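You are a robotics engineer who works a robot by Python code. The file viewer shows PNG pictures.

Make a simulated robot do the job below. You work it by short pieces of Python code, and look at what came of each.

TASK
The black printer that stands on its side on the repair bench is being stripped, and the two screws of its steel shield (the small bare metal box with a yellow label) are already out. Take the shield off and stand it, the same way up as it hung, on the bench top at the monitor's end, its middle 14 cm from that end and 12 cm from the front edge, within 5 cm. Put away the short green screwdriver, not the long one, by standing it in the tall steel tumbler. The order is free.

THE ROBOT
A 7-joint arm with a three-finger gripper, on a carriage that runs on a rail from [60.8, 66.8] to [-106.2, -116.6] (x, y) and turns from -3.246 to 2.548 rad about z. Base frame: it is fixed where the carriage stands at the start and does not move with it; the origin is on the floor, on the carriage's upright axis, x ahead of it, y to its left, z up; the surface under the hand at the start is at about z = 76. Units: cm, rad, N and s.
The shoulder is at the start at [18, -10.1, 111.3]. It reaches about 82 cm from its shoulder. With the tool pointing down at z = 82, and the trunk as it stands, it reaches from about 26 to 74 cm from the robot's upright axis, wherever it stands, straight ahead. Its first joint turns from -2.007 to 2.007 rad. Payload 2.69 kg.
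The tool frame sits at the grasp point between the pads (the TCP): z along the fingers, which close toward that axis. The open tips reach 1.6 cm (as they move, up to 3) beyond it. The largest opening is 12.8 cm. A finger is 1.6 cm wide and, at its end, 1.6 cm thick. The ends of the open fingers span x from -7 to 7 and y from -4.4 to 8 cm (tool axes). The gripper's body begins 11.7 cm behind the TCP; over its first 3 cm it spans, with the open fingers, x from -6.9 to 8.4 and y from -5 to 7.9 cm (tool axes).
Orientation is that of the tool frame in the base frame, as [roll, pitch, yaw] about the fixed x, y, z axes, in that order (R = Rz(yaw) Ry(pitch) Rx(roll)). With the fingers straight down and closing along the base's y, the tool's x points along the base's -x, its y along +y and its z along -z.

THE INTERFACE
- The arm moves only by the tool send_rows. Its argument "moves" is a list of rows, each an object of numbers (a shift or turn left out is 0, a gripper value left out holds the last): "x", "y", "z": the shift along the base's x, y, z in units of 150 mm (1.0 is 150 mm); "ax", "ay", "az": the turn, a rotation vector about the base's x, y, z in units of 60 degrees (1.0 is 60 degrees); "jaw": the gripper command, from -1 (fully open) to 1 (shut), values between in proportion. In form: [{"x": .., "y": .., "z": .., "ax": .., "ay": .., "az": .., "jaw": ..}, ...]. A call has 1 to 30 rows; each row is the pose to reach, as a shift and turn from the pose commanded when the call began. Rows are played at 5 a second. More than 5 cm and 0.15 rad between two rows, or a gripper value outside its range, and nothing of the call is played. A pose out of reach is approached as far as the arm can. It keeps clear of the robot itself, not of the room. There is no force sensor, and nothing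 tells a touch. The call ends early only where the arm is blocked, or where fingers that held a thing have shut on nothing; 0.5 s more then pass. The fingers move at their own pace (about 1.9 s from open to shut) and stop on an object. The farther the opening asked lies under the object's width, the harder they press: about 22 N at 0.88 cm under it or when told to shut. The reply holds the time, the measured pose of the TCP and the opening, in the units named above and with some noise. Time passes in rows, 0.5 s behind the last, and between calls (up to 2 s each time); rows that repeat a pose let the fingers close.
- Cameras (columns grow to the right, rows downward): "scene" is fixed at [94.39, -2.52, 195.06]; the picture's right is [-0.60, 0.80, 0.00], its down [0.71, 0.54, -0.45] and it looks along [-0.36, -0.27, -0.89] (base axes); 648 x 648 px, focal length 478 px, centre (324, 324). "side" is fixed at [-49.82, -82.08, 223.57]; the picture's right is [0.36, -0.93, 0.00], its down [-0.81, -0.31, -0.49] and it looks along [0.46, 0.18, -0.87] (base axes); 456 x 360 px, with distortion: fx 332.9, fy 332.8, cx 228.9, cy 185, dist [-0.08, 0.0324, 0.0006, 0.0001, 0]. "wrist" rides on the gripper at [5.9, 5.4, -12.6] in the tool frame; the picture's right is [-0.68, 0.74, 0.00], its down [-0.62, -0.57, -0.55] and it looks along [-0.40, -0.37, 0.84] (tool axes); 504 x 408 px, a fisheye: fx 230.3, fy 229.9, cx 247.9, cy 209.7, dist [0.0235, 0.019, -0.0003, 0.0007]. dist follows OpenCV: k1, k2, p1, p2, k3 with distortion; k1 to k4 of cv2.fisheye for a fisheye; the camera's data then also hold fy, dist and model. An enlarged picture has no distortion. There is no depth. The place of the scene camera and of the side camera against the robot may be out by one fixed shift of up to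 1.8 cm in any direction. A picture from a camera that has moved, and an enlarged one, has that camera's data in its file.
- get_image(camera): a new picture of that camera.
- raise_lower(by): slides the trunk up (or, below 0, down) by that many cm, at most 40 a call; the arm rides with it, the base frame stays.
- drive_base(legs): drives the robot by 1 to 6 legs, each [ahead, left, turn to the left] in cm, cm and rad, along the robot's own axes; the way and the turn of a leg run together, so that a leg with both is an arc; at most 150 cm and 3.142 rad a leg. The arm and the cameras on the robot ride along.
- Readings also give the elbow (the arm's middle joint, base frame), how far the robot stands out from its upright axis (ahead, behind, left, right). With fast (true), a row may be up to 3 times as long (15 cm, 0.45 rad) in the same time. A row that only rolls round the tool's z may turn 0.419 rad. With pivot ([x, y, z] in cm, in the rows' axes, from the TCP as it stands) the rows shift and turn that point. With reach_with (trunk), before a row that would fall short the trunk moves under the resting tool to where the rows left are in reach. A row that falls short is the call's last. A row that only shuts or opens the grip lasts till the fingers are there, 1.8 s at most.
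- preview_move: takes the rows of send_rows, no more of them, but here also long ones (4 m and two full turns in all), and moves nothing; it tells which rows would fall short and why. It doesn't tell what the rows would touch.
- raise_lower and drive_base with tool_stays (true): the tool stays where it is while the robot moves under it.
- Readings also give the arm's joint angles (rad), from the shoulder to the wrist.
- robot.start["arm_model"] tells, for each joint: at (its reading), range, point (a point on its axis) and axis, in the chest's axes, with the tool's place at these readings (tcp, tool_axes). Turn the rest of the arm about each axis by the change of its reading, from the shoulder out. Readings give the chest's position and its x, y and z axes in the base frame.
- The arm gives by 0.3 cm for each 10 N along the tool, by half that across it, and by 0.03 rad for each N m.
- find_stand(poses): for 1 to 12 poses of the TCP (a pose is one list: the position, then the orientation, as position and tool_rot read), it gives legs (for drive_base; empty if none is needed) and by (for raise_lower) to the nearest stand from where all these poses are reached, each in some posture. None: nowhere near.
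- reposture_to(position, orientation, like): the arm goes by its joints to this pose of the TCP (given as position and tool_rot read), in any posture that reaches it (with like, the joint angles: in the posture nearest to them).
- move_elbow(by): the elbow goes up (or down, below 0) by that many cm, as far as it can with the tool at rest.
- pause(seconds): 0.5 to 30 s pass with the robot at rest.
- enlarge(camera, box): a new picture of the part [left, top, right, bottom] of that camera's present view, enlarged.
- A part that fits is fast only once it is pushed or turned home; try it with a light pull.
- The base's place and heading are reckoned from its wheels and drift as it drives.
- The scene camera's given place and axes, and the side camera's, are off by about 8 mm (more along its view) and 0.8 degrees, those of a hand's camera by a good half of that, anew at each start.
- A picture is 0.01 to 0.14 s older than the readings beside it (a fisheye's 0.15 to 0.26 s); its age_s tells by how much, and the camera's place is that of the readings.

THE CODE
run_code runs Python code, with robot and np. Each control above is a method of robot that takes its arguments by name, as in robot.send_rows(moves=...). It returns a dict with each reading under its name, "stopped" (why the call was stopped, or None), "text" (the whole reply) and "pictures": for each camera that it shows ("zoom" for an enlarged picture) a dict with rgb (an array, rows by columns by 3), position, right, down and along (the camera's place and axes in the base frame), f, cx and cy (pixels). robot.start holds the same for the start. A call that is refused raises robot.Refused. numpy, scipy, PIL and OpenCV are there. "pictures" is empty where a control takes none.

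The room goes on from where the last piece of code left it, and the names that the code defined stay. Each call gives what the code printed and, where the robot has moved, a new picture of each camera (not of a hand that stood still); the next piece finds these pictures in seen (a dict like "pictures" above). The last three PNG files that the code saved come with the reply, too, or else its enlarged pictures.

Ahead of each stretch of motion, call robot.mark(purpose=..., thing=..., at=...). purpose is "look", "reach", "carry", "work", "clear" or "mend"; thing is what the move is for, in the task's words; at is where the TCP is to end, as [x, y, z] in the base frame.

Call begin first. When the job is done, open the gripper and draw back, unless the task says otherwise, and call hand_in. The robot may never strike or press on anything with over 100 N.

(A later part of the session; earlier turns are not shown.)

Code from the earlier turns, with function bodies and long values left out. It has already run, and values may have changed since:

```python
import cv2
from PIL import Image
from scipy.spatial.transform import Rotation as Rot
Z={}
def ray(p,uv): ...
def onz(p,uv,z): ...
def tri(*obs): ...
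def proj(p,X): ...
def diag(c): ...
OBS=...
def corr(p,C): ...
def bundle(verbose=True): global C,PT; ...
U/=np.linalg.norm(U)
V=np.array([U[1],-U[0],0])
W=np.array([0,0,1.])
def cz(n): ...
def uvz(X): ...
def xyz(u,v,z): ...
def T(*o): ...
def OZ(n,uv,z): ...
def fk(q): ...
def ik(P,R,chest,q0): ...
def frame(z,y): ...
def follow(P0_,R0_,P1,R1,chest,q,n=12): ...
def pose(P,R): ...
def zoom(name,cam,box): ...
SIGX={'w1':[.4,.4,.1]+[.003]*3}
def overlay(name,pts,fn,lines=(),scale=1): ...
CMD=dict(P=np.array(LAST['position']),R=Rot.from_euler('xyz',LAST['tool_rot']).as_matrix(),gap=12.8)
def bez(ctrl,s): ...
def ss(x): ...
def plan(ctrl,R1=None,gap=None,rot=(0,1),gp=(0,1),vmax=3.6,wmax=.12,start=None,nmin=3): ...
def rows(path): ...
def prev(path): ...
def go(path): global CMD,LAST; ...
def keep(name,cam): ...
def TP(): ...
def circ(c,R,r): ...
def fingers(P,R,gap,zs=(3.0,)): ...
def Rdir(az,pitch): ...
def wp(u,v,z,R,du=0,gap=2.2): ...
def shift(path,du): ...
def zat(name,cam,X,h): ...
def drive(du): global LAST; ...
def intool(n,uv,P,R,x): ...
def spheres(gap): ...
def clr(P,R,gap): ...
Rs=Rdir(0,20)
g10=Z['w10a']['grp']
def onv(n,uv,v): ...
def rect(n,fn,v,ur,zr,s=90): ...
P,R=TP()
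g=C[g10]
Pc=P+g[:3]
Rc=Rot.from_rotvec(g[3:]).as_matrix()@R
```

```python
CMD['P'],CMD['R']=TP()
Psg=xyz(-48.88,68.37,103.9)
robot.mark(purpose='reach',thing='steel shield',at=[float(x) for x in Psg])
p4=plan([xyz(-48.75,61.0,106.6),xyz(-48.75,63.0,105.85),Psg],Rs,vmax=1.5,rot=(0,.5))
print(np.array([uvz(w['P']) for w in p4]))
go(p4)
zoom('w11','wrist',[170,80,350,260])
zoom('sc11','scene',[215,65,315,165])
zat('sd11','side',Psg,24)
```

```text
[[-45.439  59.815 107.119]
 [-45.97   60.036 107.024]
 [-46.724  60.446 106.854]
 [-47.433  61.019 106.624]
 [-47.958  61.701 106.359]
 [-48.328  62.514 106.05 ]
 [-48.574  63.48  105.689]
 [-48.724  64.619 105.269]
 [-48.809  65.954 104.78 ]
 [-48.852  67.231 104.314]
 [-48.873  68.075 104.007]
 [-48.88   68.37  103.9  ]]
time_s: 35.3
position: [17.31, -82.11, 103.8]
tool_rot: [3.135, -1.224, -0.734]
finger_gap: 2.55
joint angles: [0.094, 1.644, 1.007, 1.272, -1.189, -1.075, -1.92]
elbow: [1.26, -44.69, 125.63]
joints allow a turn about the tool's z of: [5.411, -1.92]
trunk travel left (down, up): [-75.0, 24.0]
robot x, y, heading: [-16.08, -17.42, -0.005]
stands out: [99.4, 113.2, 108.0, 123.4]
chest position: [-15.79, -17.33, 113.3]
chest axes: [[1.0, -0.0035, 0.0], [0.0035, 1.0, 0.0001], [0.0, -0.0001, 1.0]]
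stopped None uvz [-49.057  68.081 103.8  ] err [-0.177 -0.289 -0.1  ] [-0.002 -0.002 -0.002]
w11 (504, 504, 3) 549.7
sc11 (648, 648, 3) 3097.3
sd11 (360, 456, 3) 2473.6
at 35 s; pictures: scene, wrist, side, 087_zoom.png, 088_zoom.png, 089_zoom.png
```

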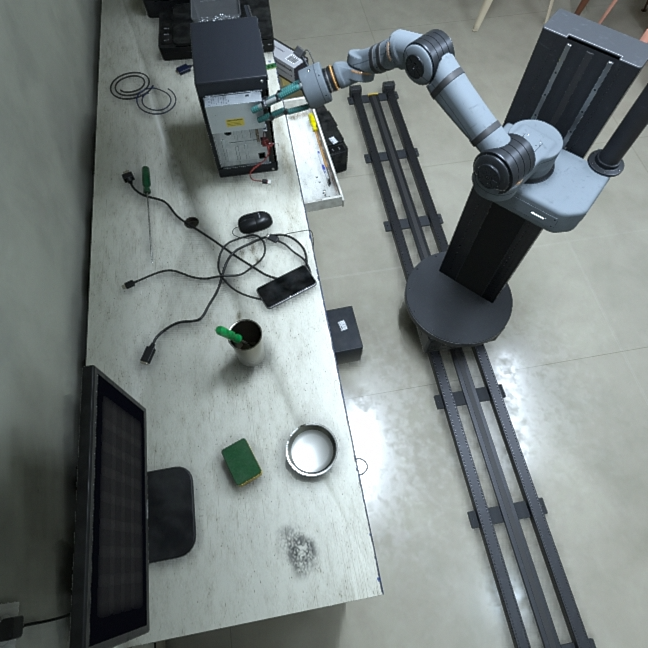

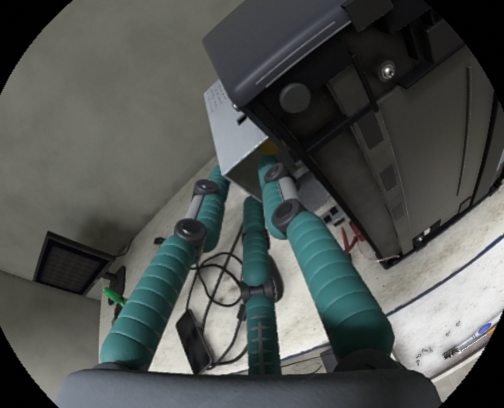

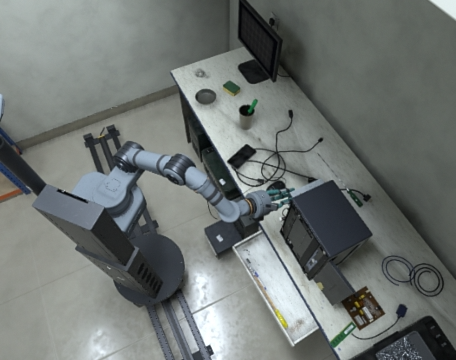

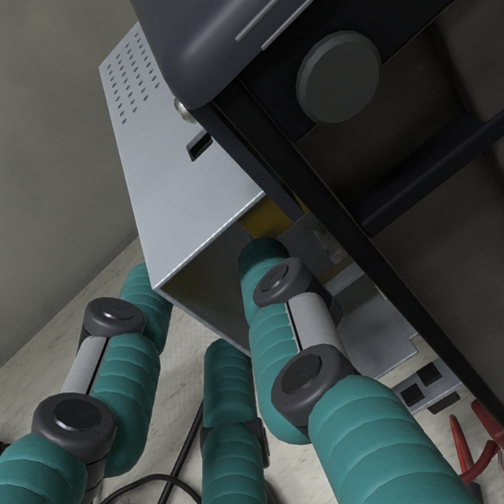

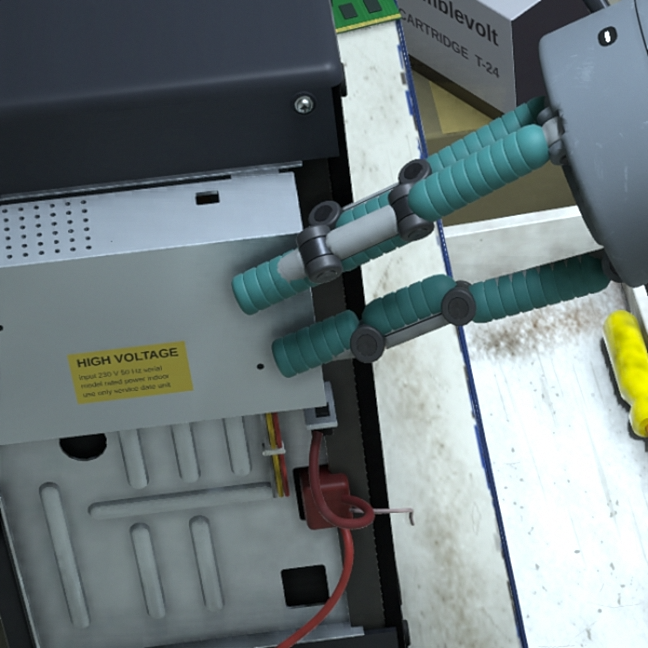

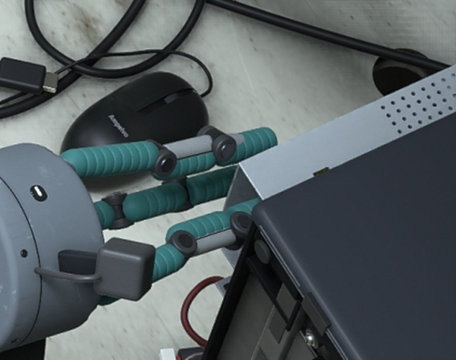

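```python
Pq=CMD['P']+0.4*V+0.12*U-0.05*W
go([dict(P=Pq,R=Rs,gap=2.0),dict(P=Pq,R=Rs,gap=0.0)])
zoom('w12','wrist',[170,80,350,260])
zoom('sc12','scene',[195,65,305,175])
```

```text
time_s: 36.1
position: [17.79, -82.29, 103.67]
tool_rot: [3.135, -1.226, -0.736]
finger_gap: 0.75
joint angles: [0.091, 1.637, 1.011, 1.267, -1.183, -1.066, -1.923]
elbow: [1.56, -44.46, 125.65]
joints allow a turn about the tool's z of: [5.411, -1.92]
trunk travel left (down, up): [-75.0, 24.0]
robot x, y, heading: [-16.08, -17.42, -0.005]
stands out: [99.4, 113.2, 108.1, 123.4]
chest position: [-15.78, -17.33, 113.3]
chest axes: [[1.0, -0.0035, 0.0], [0.0035, 1.0, 0.0001], [0.0, -0.0001, 1.0]]
stopped None uvz [-48.867  68.558 103.67 ] err [-0.107 -0.212 -0.18 ] [-0.004 -0.002 -0.004]
w12 (504, 504, 3) 549.7
sc12 (648, 648, 3) 2815.8
at 36 s; pictures: scene, wrist, side, 092_zoom.png, 093_zoom.png
```

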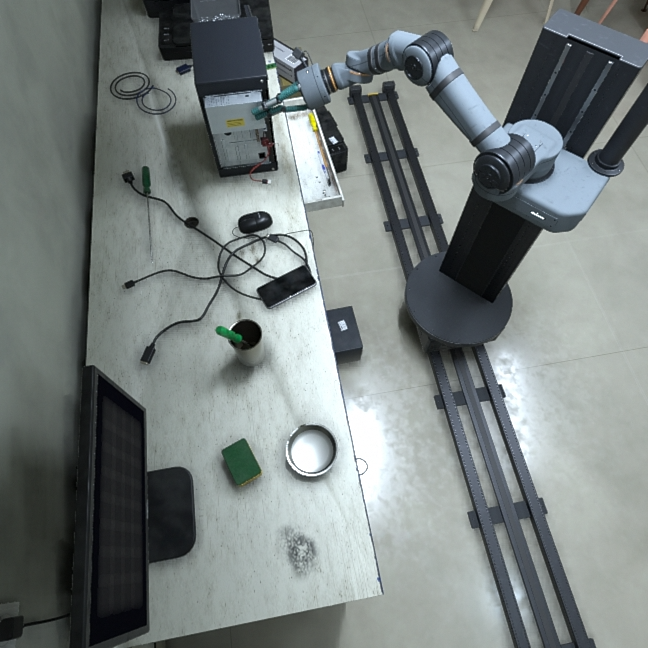

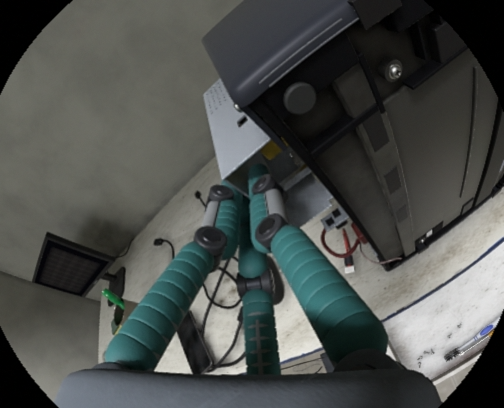

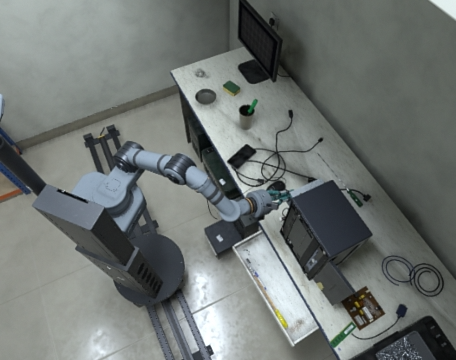

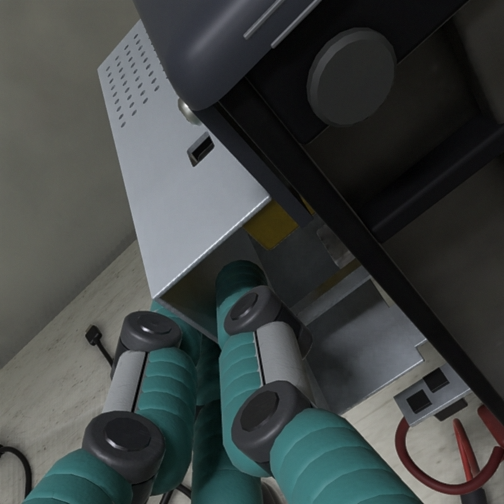

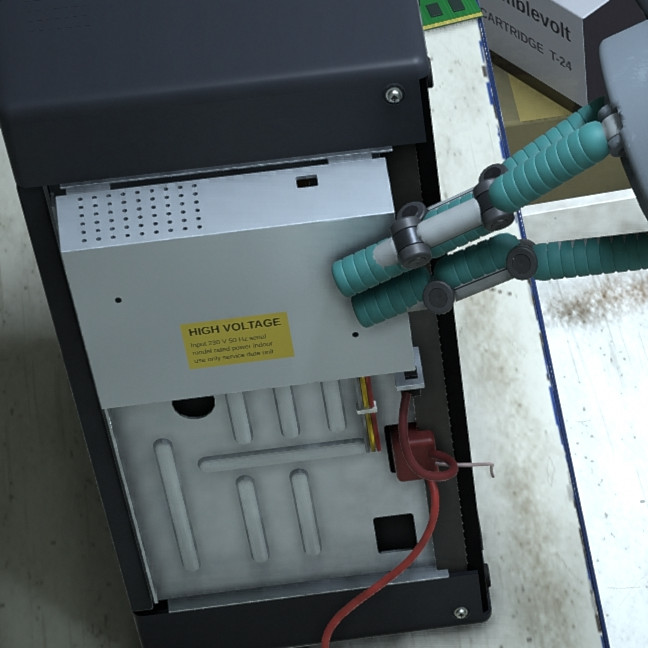

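```python
P12,R12=TP()
Pp=CMD['P']+2.6*U+0.1*W
robot.mark(purpose='work',thing='steel shield',at=[float(x) for x in Pp])
go(plan([Pp],vmax=.7))
zoom('w13','wrist',[170,80,350,260])
zoom('sc13','scene',[195,65,305,175])
zoom('sd13','side',[275,160,345,215])
```

```text
time_s: 37.9
position: [19.44, -80.36, 103.68]
tool_rot: [3.133, -1.222, -0.736]
finger_gap: 0.75
joint angles: [0.005, 1.691, 0.983, 1.323, -1.148, -1.038, -1.969]
elbow: [2.69, -43.0, 126.3]
joints allow a turn about the tool's z of: [5.411, -1.92]
trunk travel left (down, up): [-75.0, 24.0]
robot x, y, heading: [-16.08, -17.42, -0.005]
stands out: [99.4, 113.2, 108.0, 123.4]
chest position: [-15.78, -17.34, 113.3]
chest axes: [[1.0, -0.0035, -0.0001], [0.0035, 1.0, 0.0002], [0.0001, -0.0002, 1.0]]
stopped None uvz [-46.329  68.478 103.68 ] err [-0.169 -0.292 -0.27 ] [-0.    -0.003 -0.005]
w13 (504, 504, 3) 549.7
sc13 (648, 648, 3) 2815.8
sd13 (360, 456, 3) 2134.4
at 38 s; pictures: scene, wrist, side, 096_zoom.png, 097_zoom.png, 098_zoom.png
```

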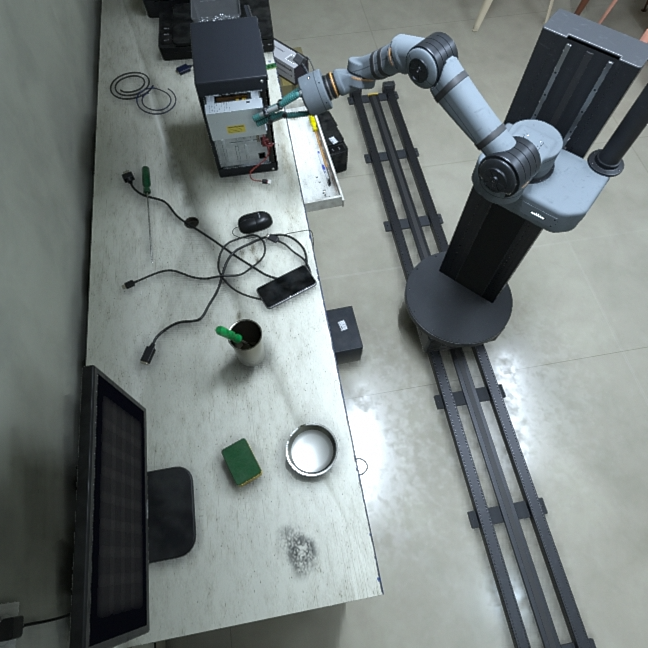

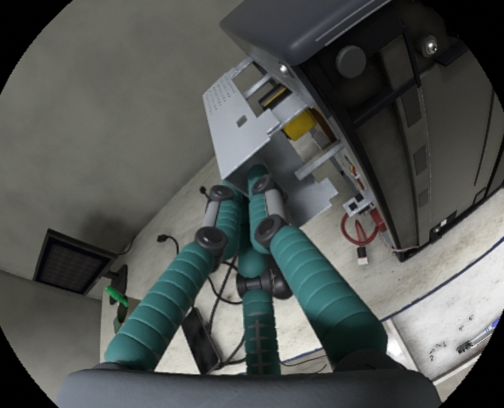

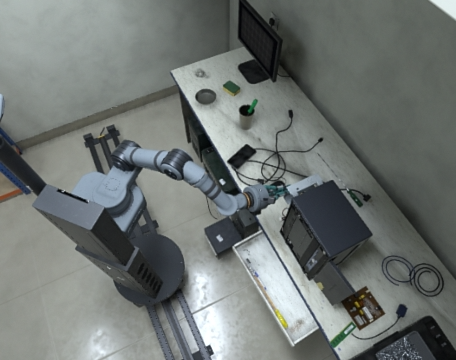

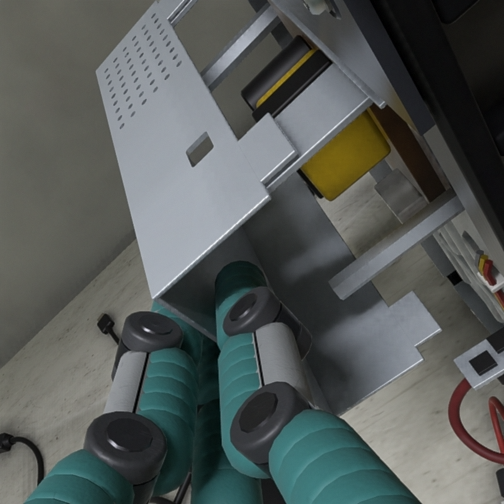

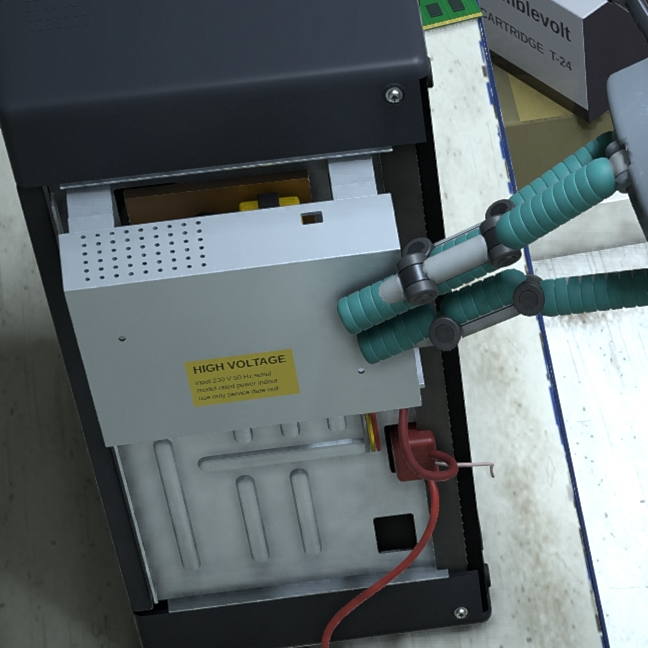

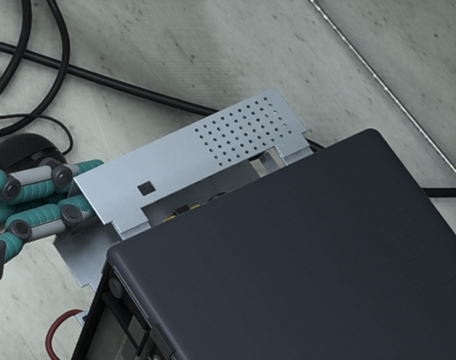

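```python
Pp=CMD['P']+5.5*U+0.3*W
robot.mark(purpose='work',thing='steel shield',at=[float(x) for x in Pp])
go(plan([Pp],vmax=1.3))
zoom('w14','wrist',[170,80,350,260])
zoom('sc14','scene',[195,70,305,180])
zoom('sd14','side',[268,155,338,210])
```

```text
time_s: 40.0
position: [23.25, -76.38, 104.06]
tool_rot: [3.133, -1.222, -0.734]
finger_gap: 0.75
joint angles: [-0.18, 1.789, 0.927, 1.436, -1.049, -0.979, -2.079]
elbow: [4.67, -39.54, 127.94]
joints allow a turn about the tool's z of: [5.585, -1.92]
trunk travel left (down, up): [-75.0, 24.0]
robot x, y, heading: [-16.08, -17.42, -0.005]
stands out: [99.4, 113.2, 108.0, 123.4]
chest position: [-15.78, -17.35, 113.3]
chest axes: [[1.0, -0.0035, -0.0001], [0.0035, 1.0, 0.0002], [0.0001, -0.0002, 1.0]]
stopped None uvz [-40.821  68.616 104.06 ] err [-0.161 -0.154 -0.19 ] [-0.    -0.003 -0.003]
w14 (504, 504, 3) 549.7
sc14 (648, 648, 3) 2815.8
sd14 (360, 456, 3) 2139.7
at 40 s; pictures: scene, wrist, side, 101_zoom.png, 102_zoom.png, 103_zoom.png
```

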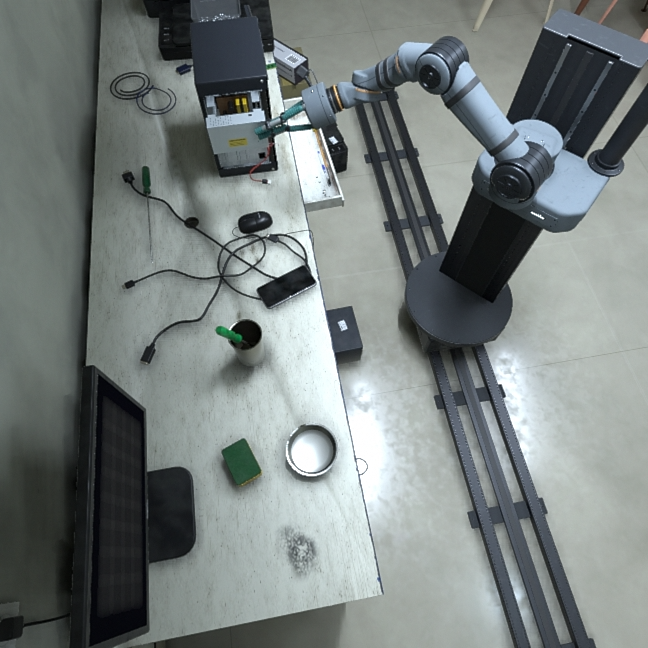

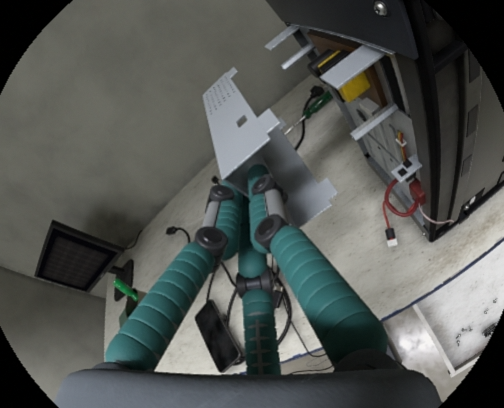

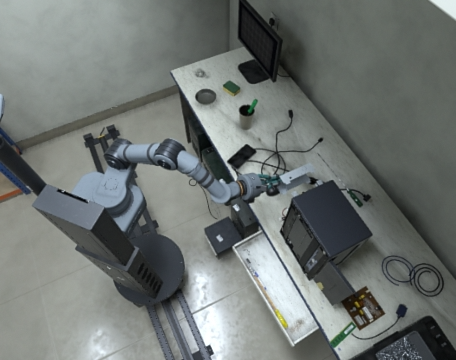

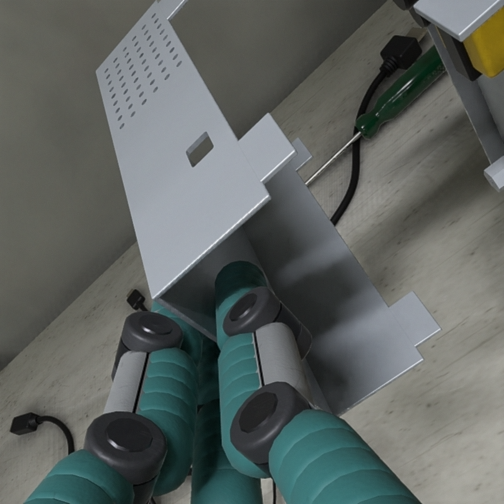

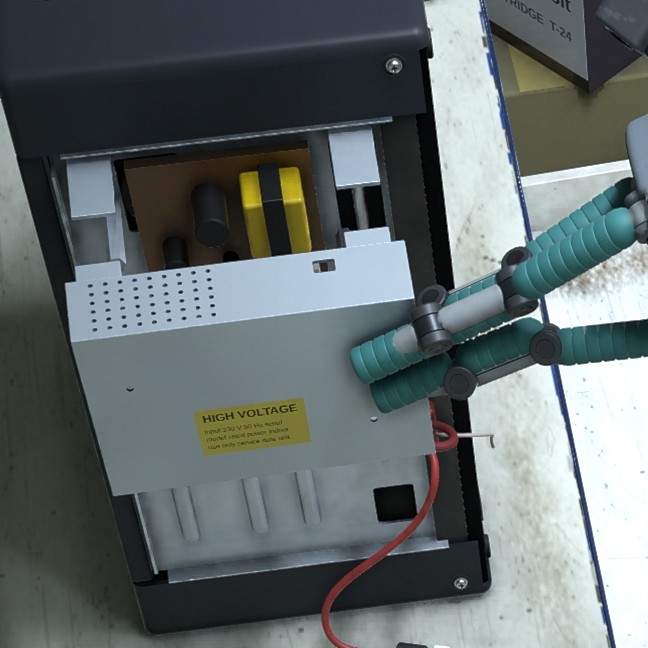

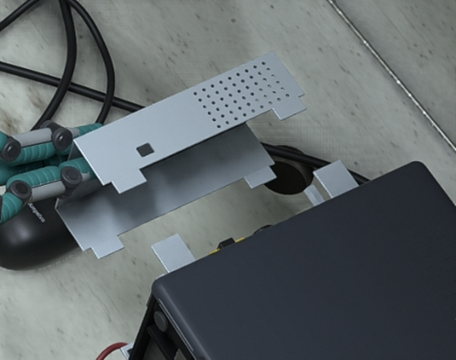

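```python
P14,R14=TP()
print('handle top',T(('sc9',(160,297)),('sd9',(283,119))))
print('TL',T(('sc14',(73,342)),('sd14',(270,53))),'TBL',T(('sc14',(66,283)),('sd14',(305,93))),'TBR',T(('sc14',(404,241)),('sd14',(104,186))))
Ppl=xyz(59.55,64.2,81.95)
t=robot.preview_move(moves=rows([wp(50,65,98,Rs,68,0),wp(59.55,64.2,88,Rs,68,0),wp(59.55,64.2,81.8,Rs,68,0),wp(59.55,56,85,Rs,68,2.5),wp(58,53,96,Rs,68,12)]))['text'];print(t)
if t.startswith('every row'):
    robot.mark(purpose='carry',thing='steel shield',at=[float(x) for x in Ppl])
    drive(68)
```

```text
handle top (array([10.191, 87.069, 93.865]), [0.01, 0.01])
TL (array([-41.135,  83.327, 106.811]), [0.12, 0.12]) TBL (array([-44.756,  83.457, 106.944]), [0.02, 0.02]) TBR (array([-44.864,  68.383, 106.895]), [0.04, 0.04])
every row is in reach
time_s: 44.0
position: [68.49, -26.57, 104.13]
tool_rot: [3.134, -1.224, -0.74]
finger_gap: 0.75
joint angles: [-0.18, 1.789, 0.927, 1.436, -1.049, -0.979, -2.077]
elbow: [50.31, 10.35, 127.92]
trunk travel left (down, up): [-75.0, 24.0]
robot x, y, heading: [29.84, 32.34, -0.005]
stands out: [53.9, 157.7, 58.2, 174.1]
chest position: [29.71, 32.53, 113.31]
chest axes: [[1.0, -0.0081, -0.0001], [0.0081, 1.0, -0.0001], [0.0001, 0.0001, 1.0]] None
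[ 26.467  68.53  104.13 ]
at 44 s; pictures: scene, wrist, side
```

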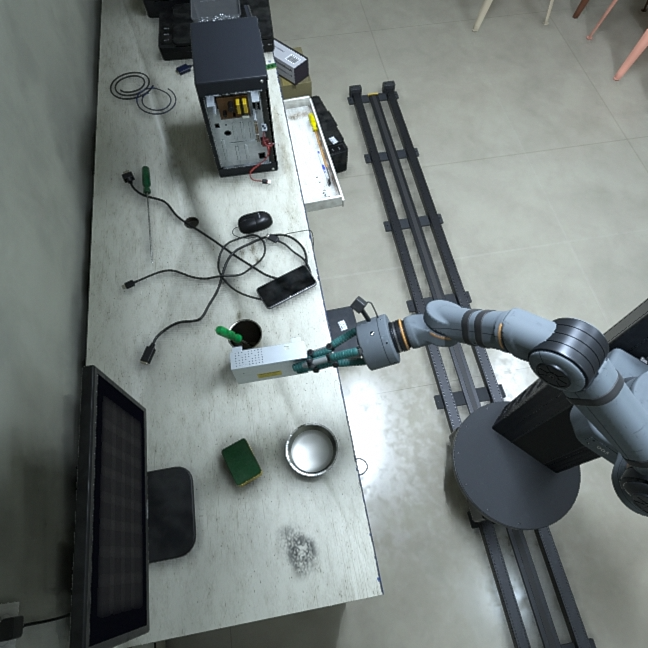

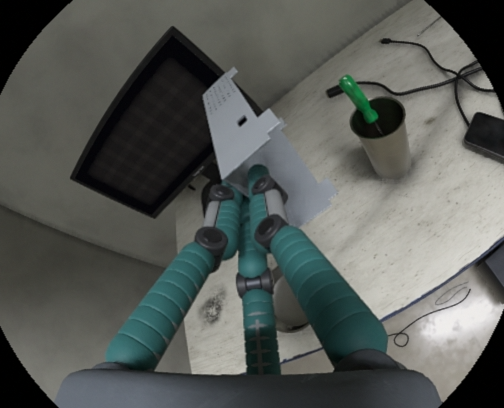

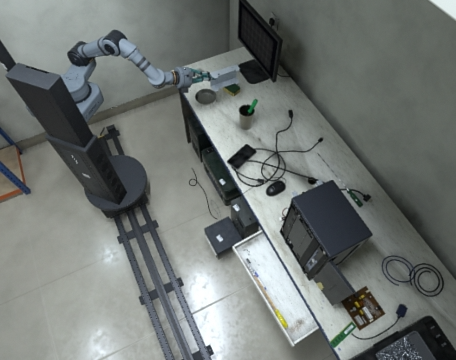

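```python
P15,R15=TP()
zoom('w15','wrist',[170,80,350,260])
zat('sc15','scene',P15+7*V-2*W,50);zat('sd15','side',P15+7*V-2*W-2*U,24)
```

```text
w15 (504, 504, 3) 549.7
sc15 (648, 648, 3) 3097.3
sd15 (360, 456, 3) 2425.8
at 44 s; pictures: 108_zoom.png, 109_zoom.png, 110_zoom.png
```

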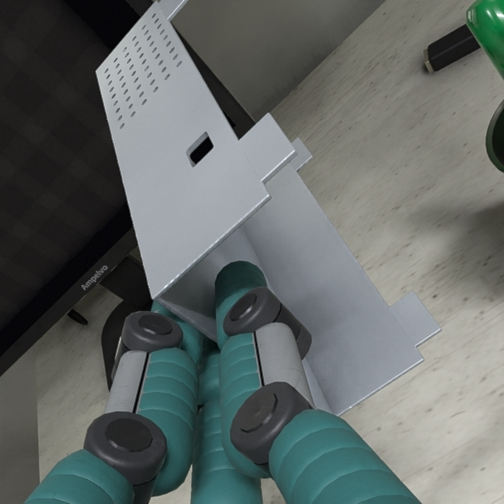

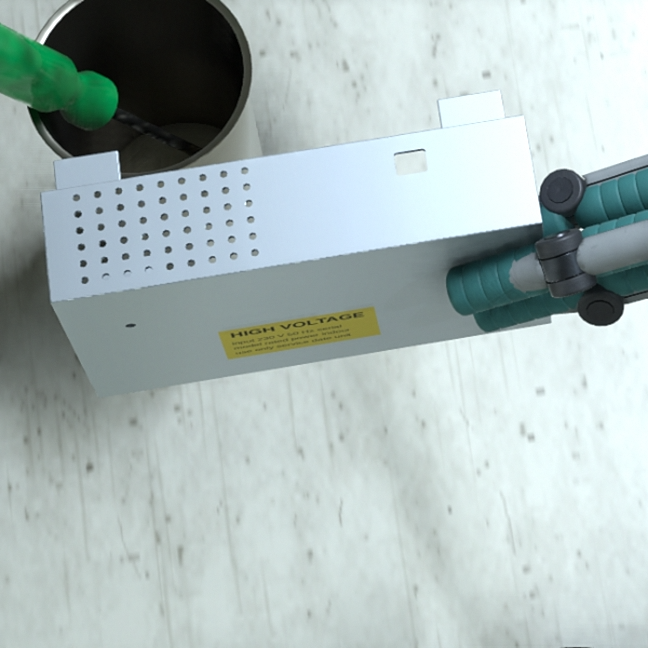

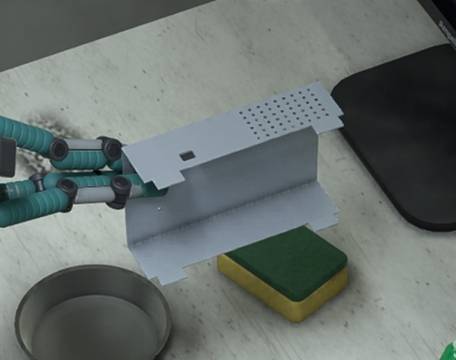

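```python
K={k:T(('sc15',a),('sd15',b)) for k,a,b in [('TL',(52,303),(319,80)),('TBL',(41,192),(343,114)),('TBR',(523,114),(143,183)),('BL',(101,396),(317,180)),('BR',(551,321),(128,247))]}
for k in K: print(k,K[k])
mid=(K['TBR'][0]+K['BL'][0]+K['TBL'][0]+K['BR'][0])/4;print('mid',mid,'rel',mid-uvz(P15))
cor=uvz(PT['corner']);goal=np.array([cor[0]-14,cor[1]+12,75.93+4.41])
Ppl=P15+xyz(*(goal-mid));print(goal,uvz(Ppl))
p5=plan([xyz(45,66,103),Ppl+16*W,Ppl+2.0*W],vmax=3.0)
prev(p5+[dict(P=Ppl,R=Rs,gap=0)])
print(np.array([uvz(w['P']) for w in p5]))
```

```text
TL (array([ 26.086,  83.397, 106.672]), [0.01, 0.01])
TBL (array([ 22.378,  83.372, 106.656]), [0.04, 0.04])
TBR (array([ 22.397,  68.24 , 106.712]), [0.07, 0.07])
BL (array([25.989, 83.363, 97.774]), [0.06, 0.06])
BR (array([26.001, 68.28 , 97.79 ]), [0.03, 0.03])
mid [ 24.191  75.814 102.233] rel [-2.276  7.284 -1.897]
[57.35  71.655 80.34 ] [59.625 64.371 82.237]
22 rows: every row is in reach
[[ 26.981  68.46  104.098]
 [ 28.51   68.253 103.989]
 [ 31.013  67.917 103.769]
 [ 33.934  67.53  103.434]
 [ 36.756  67.162 103.018]
 [ 39.467  66.813 102.514]
 [ 42.055  66.484 101.917]
 [ 44.511  66.176 101.221]
 [ 46.823  65.889 100.42 ]
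 [ 48.979  65.625  99.509]
 [ 50.97   65.384  98.481]
 [ 52.783  65.167  97.332]
 [ 54.408  64.974  96.054]
 [ 55.834  64.807  94.643]
 [ 57.05   64.665  93.093]
 [ 58.045  64.551  91.397]
 [ 58.807  64.464  89.551]
 [ 59.327  64.405  87.548]
 [ 59.565  64.378  85.755]
 [ 59.621  64.372  84.624]
 [ 59.625  64.371  84.237]]
at 44 s; pictures: scene, wrist, side
```

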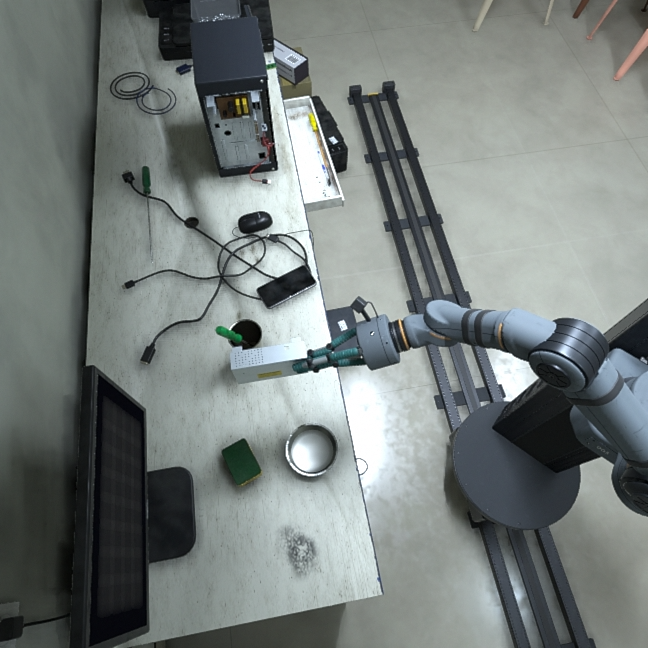

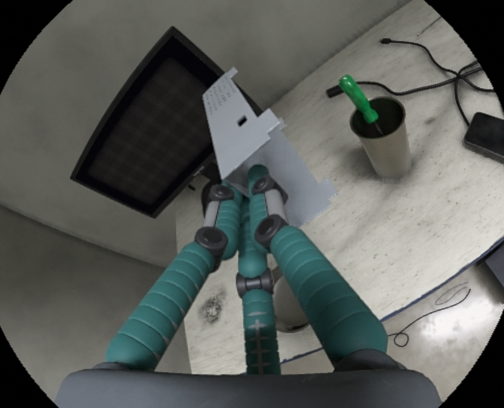

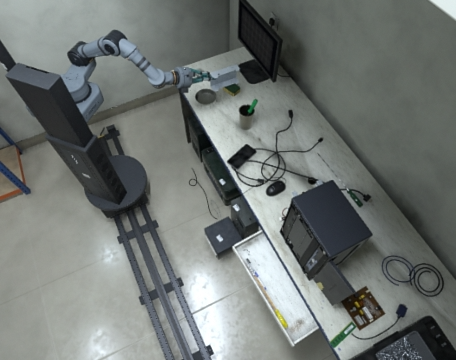

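```python
p5=plan([xyz(45,66,103),Ppl+16*W,Ppl+0.5*W],vmax=3.0)
p5.append(dict(p5[-1],P=Ppl+0.1*W))
robot.mark(purpose='carry',thing='steel shield',at=[float(x) for x in Ppl])
go(p5)
P16,R16=TP()
zoom('w16','wrist',[170,80,350,260])
zat('sc16','scene',P16+7*V-2*W-2*U,50);zat('sd16','side',P16+7*V-2*W-2*U,24)
```

```text
time_s: 48.8
position: [87.58, 0.85, 82.14]
tool_rot: [3.132, -1.226, -0.741]
finger_gap: 0.75
joint angles: [-0.981, 1.819, 1.419, 1.576, 0.248, -1.274, -2.773]
elbow: [63.52, 23.91, 114.01]
joints allow a turn about the tool's z of: [5.934, -0.175]
trunk travel left (down, up): [-75.0, 24.0]
robot x, y, heading: [29.86, 32.36, -0.005]
stands out: [61.5, 157.7, 58.2, 174.1]
chest position: [29.73, 32.54, 113.31]
chest axes: [[1.0, -0.0081, -0.0001], [0.0081, 1.0, -0.0001], [0.0001, 0.0, 1.0]]
stopped None uvz [59.594 64.184 82.14 ] err [-0.031 -0.187 -0.197] [-0.004 -0.003 -0.011]
w16 (504, 504, 3) 549.7
sc16 (648, 648, 3) 3097.3
sd16 (360, 456, 3) 2408.9
at 49 s; pictures: scene, wrist, side, 114_zoom.png, 115_zoom.png, 116_zoom.png
```

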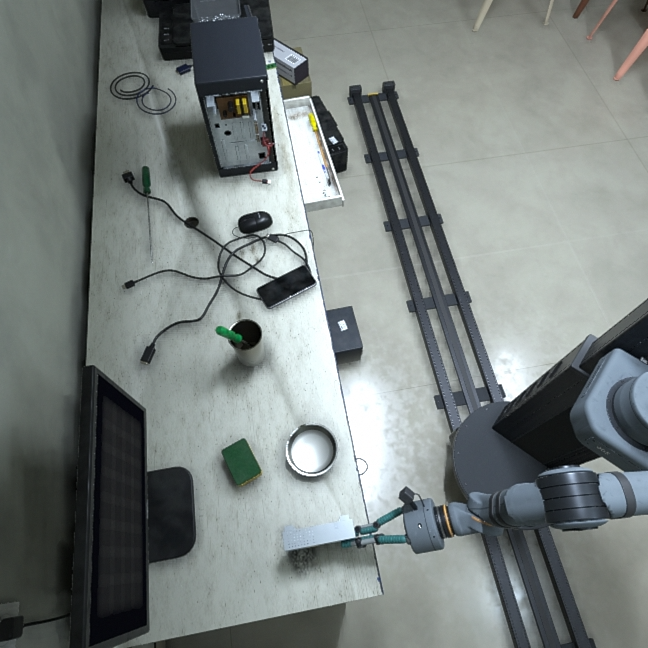

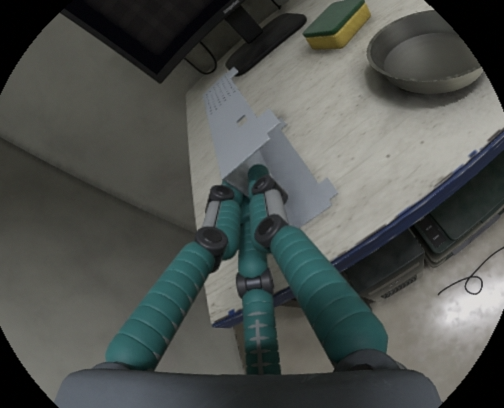

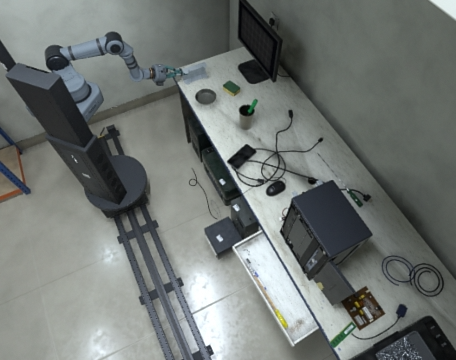

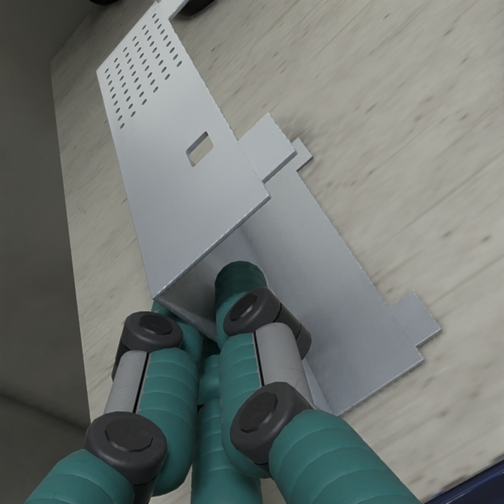

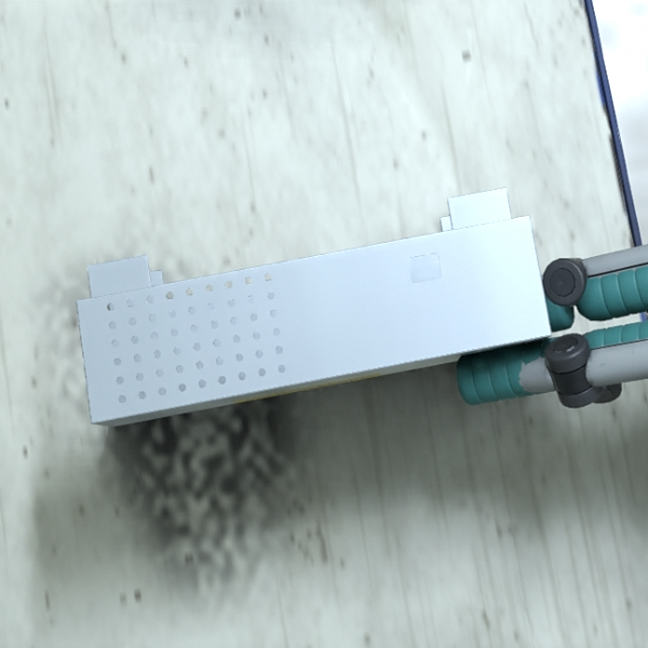

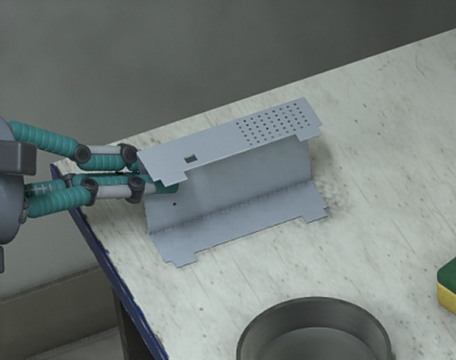

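```python
K={k:T(('sc16',a),('sd16',b)) for k,a,b in [('TL',(91,422),(304,97)),('TBL',(77,300),(322,123)),('TBR',(528,215),(154,182)),('TR',(551,334),(138,152))]}
for k in K: print(k,K[k],'bottom',round(K[k][0][2]-8.87,2))
print('corner',T(('sc_end',(595,581)),('sd16',(52,164))))
ga,gb=[cv2.cvtColor(Z[n]['rgb'],cv2.COLOR_RGB2GRAY).astype(np.float32)[20:130,105:165] for n in('w15','w16')]
print(cv2.phaseCorrelate(ga,gb,cv2.createHanningWindow((60,110),cv2.CV_32F)))
Po=CMD['P']-0.12*W+0.15*U
st=dict(P=Po,R=Rs,gap=2.4)
Pend=xyz(58.5,51,93)
p6=plan([Po-9*Rs[:,2],Po-13*Rs[:,2]+1*W,Pend],gap=12.8,gp=(.45,1),start=st,vmax=1.8)
prev([st]+p6);print(np.array([np.r_[uvz(w['P']),w['gap']] for w in p6]))
```

```text
TL (array([59.292, 79.13 , 84.53 ]), [0.03, 0.03]) bottom 75.66
TBL (array([55.629, 79.084, 84.684]), [0.04, 0.04]) bottom 75.81
TBR (array([55.66 , 64.013, 84.468]), [0.06, 0.06]) bottom 75.6
TR (array([59.313, 64.074, 84.626]), [0.13, 0.13]) bottom 75.76
corner (array([71.324, 59.769, 75.514]), [0.18, 0.18])
((-0.07693639846426592, 0.2851495168637115), 0.81857151110967)
17 rows: every row is in reach
[[59.775 64.048 82.335  2.4  ]
 [59.775 63.107 82.686  2.4  ]
 [59.773 61.628 83.26   2.4  ]
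 [59.766 59.998 83.94   2.4  ]
 [59.75  58.521 84.621  2.4  ]
 [59.722 57.191 85.311  2.4  ]
 [59.678 56.001 86.021  2.4  ]
 [59.616 54.947 86.762  3.345]
 [59.53  54.023 87.542  4.8  ]
 [59.419 53.222 88.373  6.255]
 [59.277 52.54  89.263  7.709]
 [59.103 51.97  90.224  9.164]
 [58.892 51.507 91.266 10.618]
 [58.686 51.199 92.202 11.83 ]
 [58.548 51.046 92.796 12.558]
 [58.5   51.    93.    12.8  ]]
at 49 s; pictures: scene, wrist, side
```

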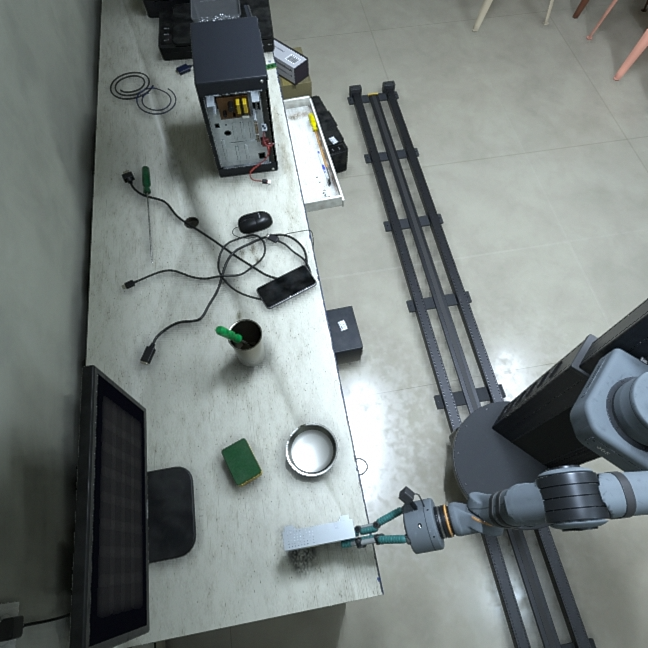

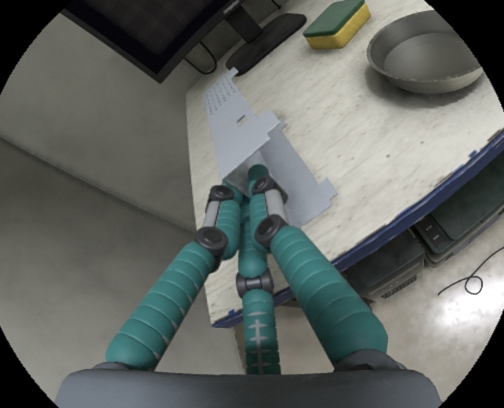

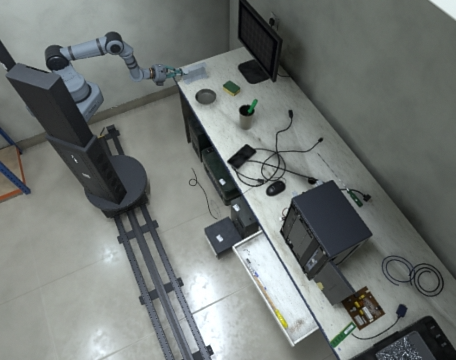

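```python
Po=CMD['P']-0.15*W
robot.mark(purpose='clear',thing='steel shield',at=[float(x) for x in Po])
go([dict(P=Po,R=Rs,gap=0),dict(P=Po,R=Rs,gap=2.6)])
zoom('w17','wrist',[170,80,350,260])
zat('sc17','scene',P16+7*V-2*W-2*U,50);zat('sd17','side',P16+7*V-2*W-2*U,24)
```

```text
time_s: 49.6
position: [87.48, 0.84, 82.03]
tool_rot: [3.134, -1.226, -0.743]
finger_gap: 2.61
joint angles: [-0.979, 1.819, 1.422, 1.574, 0.248, -1.276, -2.773]
elbow: [63.75, 23.69, 114.12]
joints allow a turn about the tool's z of: [5.934, -0.175]
trunk travel left (down, up): [-75.0, 24.0]
robot x, y, heading: [29.86, 32.36, -0.005]
stands out: [62.1, 157.7, 58.2, 174.1]
chest position: [29.72, 32.53, 113.31]
chest axes: [[1.0, -0.0081, 0.0], [0.0081, 1.0, 0.0], [0.0, 0.0, 1.0]]
stopped None uvz [59.519 64.117 82.03 ] err [-0.106 -0.255 -0.157] [-0.004 -0.003 -0.012]
w17 (504, 504, 3) 549.7
sc17 (648, 648, 3) 3097.3
sd17 (360, 456, 3) 2408.9
at 50 s; pictures: scene, wrist, side, 121_zoom.png, 122_zoom.png, 123_zoom.png
```

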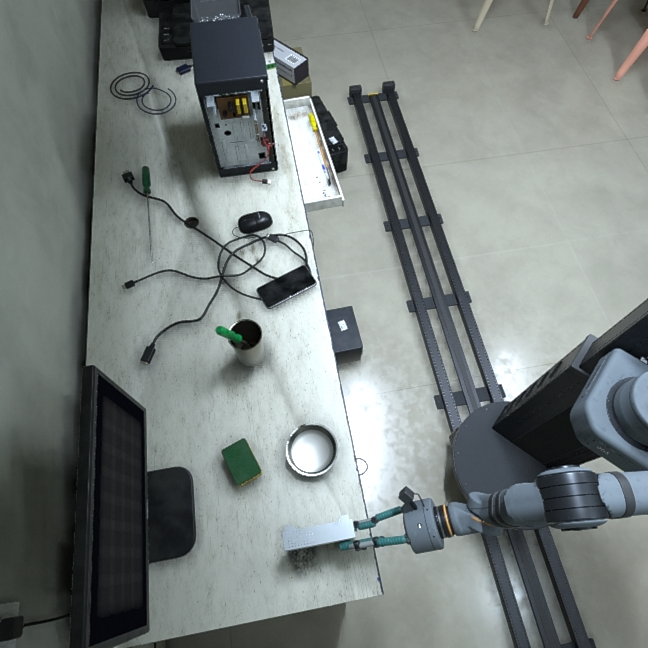

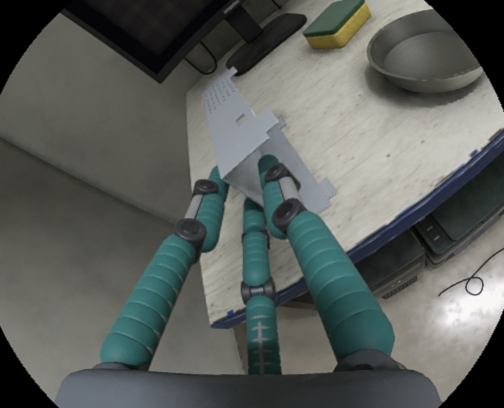

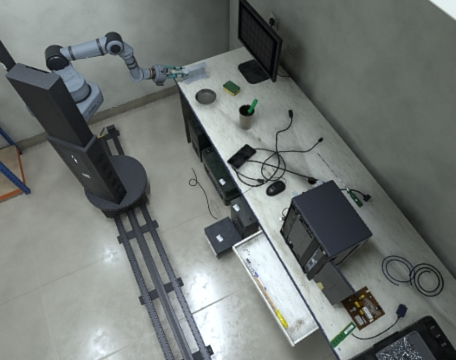

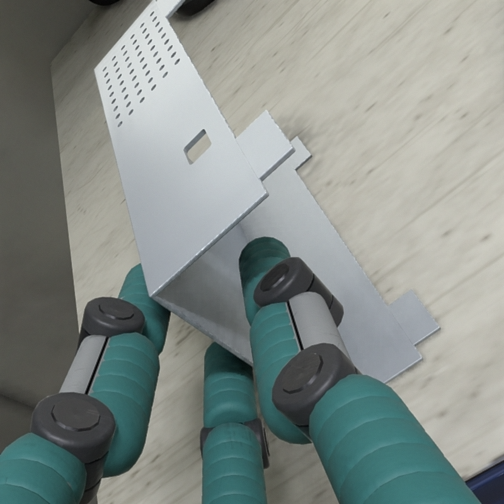

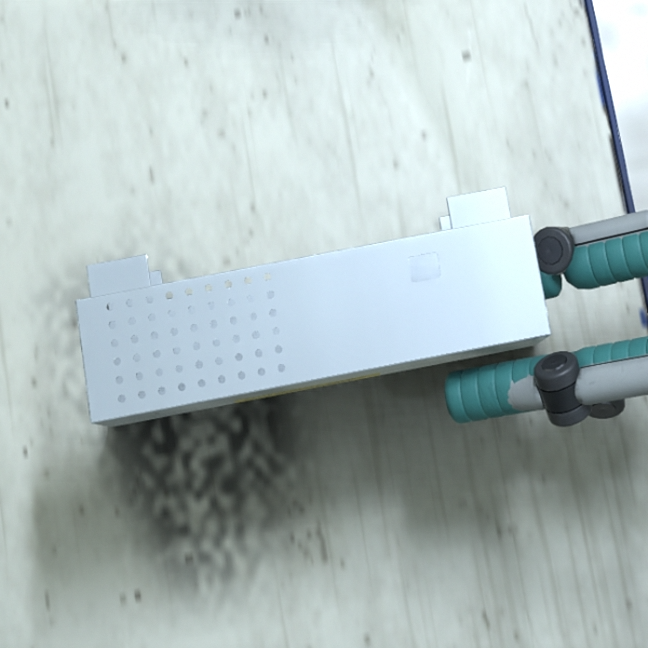

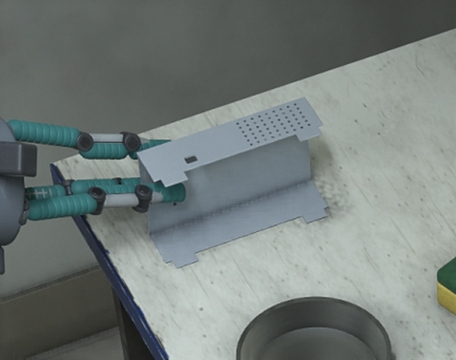

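```python
Pend=xyz(59.5,52,92)
p6=plan([Po-9*Rs[:,2]+.2*U,Po-12*Rs[:,2]+.5*W+.2*U,Pend],gap=12.8,gp=(.35,1),vmax=2.0)
t=robot.preview_move(moves=rows(p6))['text'];print(len(p6),t)
if t.startswith('every row'):
    robot.mark(purpose='clear',thing='steel shield',at=[float(x) for x in Pend])
    go(p6)
    zoom('sc18','scene',[255,485,395,625]);zoom('sd18','side',[160,50,275,140]);zoom('sc18t','scene',[195,295,290,390])
```

```text
14 every row is in reach
time_s: 52.9
position: [78.42, 9.05, 91.96]
tool_rot: [3.135, -1.22, -0.738]
finger_gap: 12.74
joint angles: [-1.218, 2.061, 1.031, 2.232, 0.374, -1.6, -2.681]
elbow: [58.71, 27.33, 125.16]
joints allow a turn about the tool's z of: [5.76, -0.349]
trunk travel left (down, up): [-75.0, 24.0]
robot x, y, heading: [29.86, 32.37, -0.005]
stands out: [54.9, 157.7, 58.2, 174.1]
chest position: [29.78, 32.58, 113.4]
chest axes: [[1.0, -0.0082, -0.0006], [0.0082, 1.0, 0.0002], [0.0006, -0.0002, 1.0]]
stopped None uvz [59.49 51.89 91.96] err [-0.01 -0.11 -0.04] [ 0.002 -0.002 -0.006]
sc18 (648, 648, 3) 2212.4
sd18 (360, 456, 3) 1298.8
sc18t (648, 648, 3) 3260.4
at 53 s; pictures: scene, wrist, side, 127_zoom.png, 128_zoom.png, 129_zoom.png
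```

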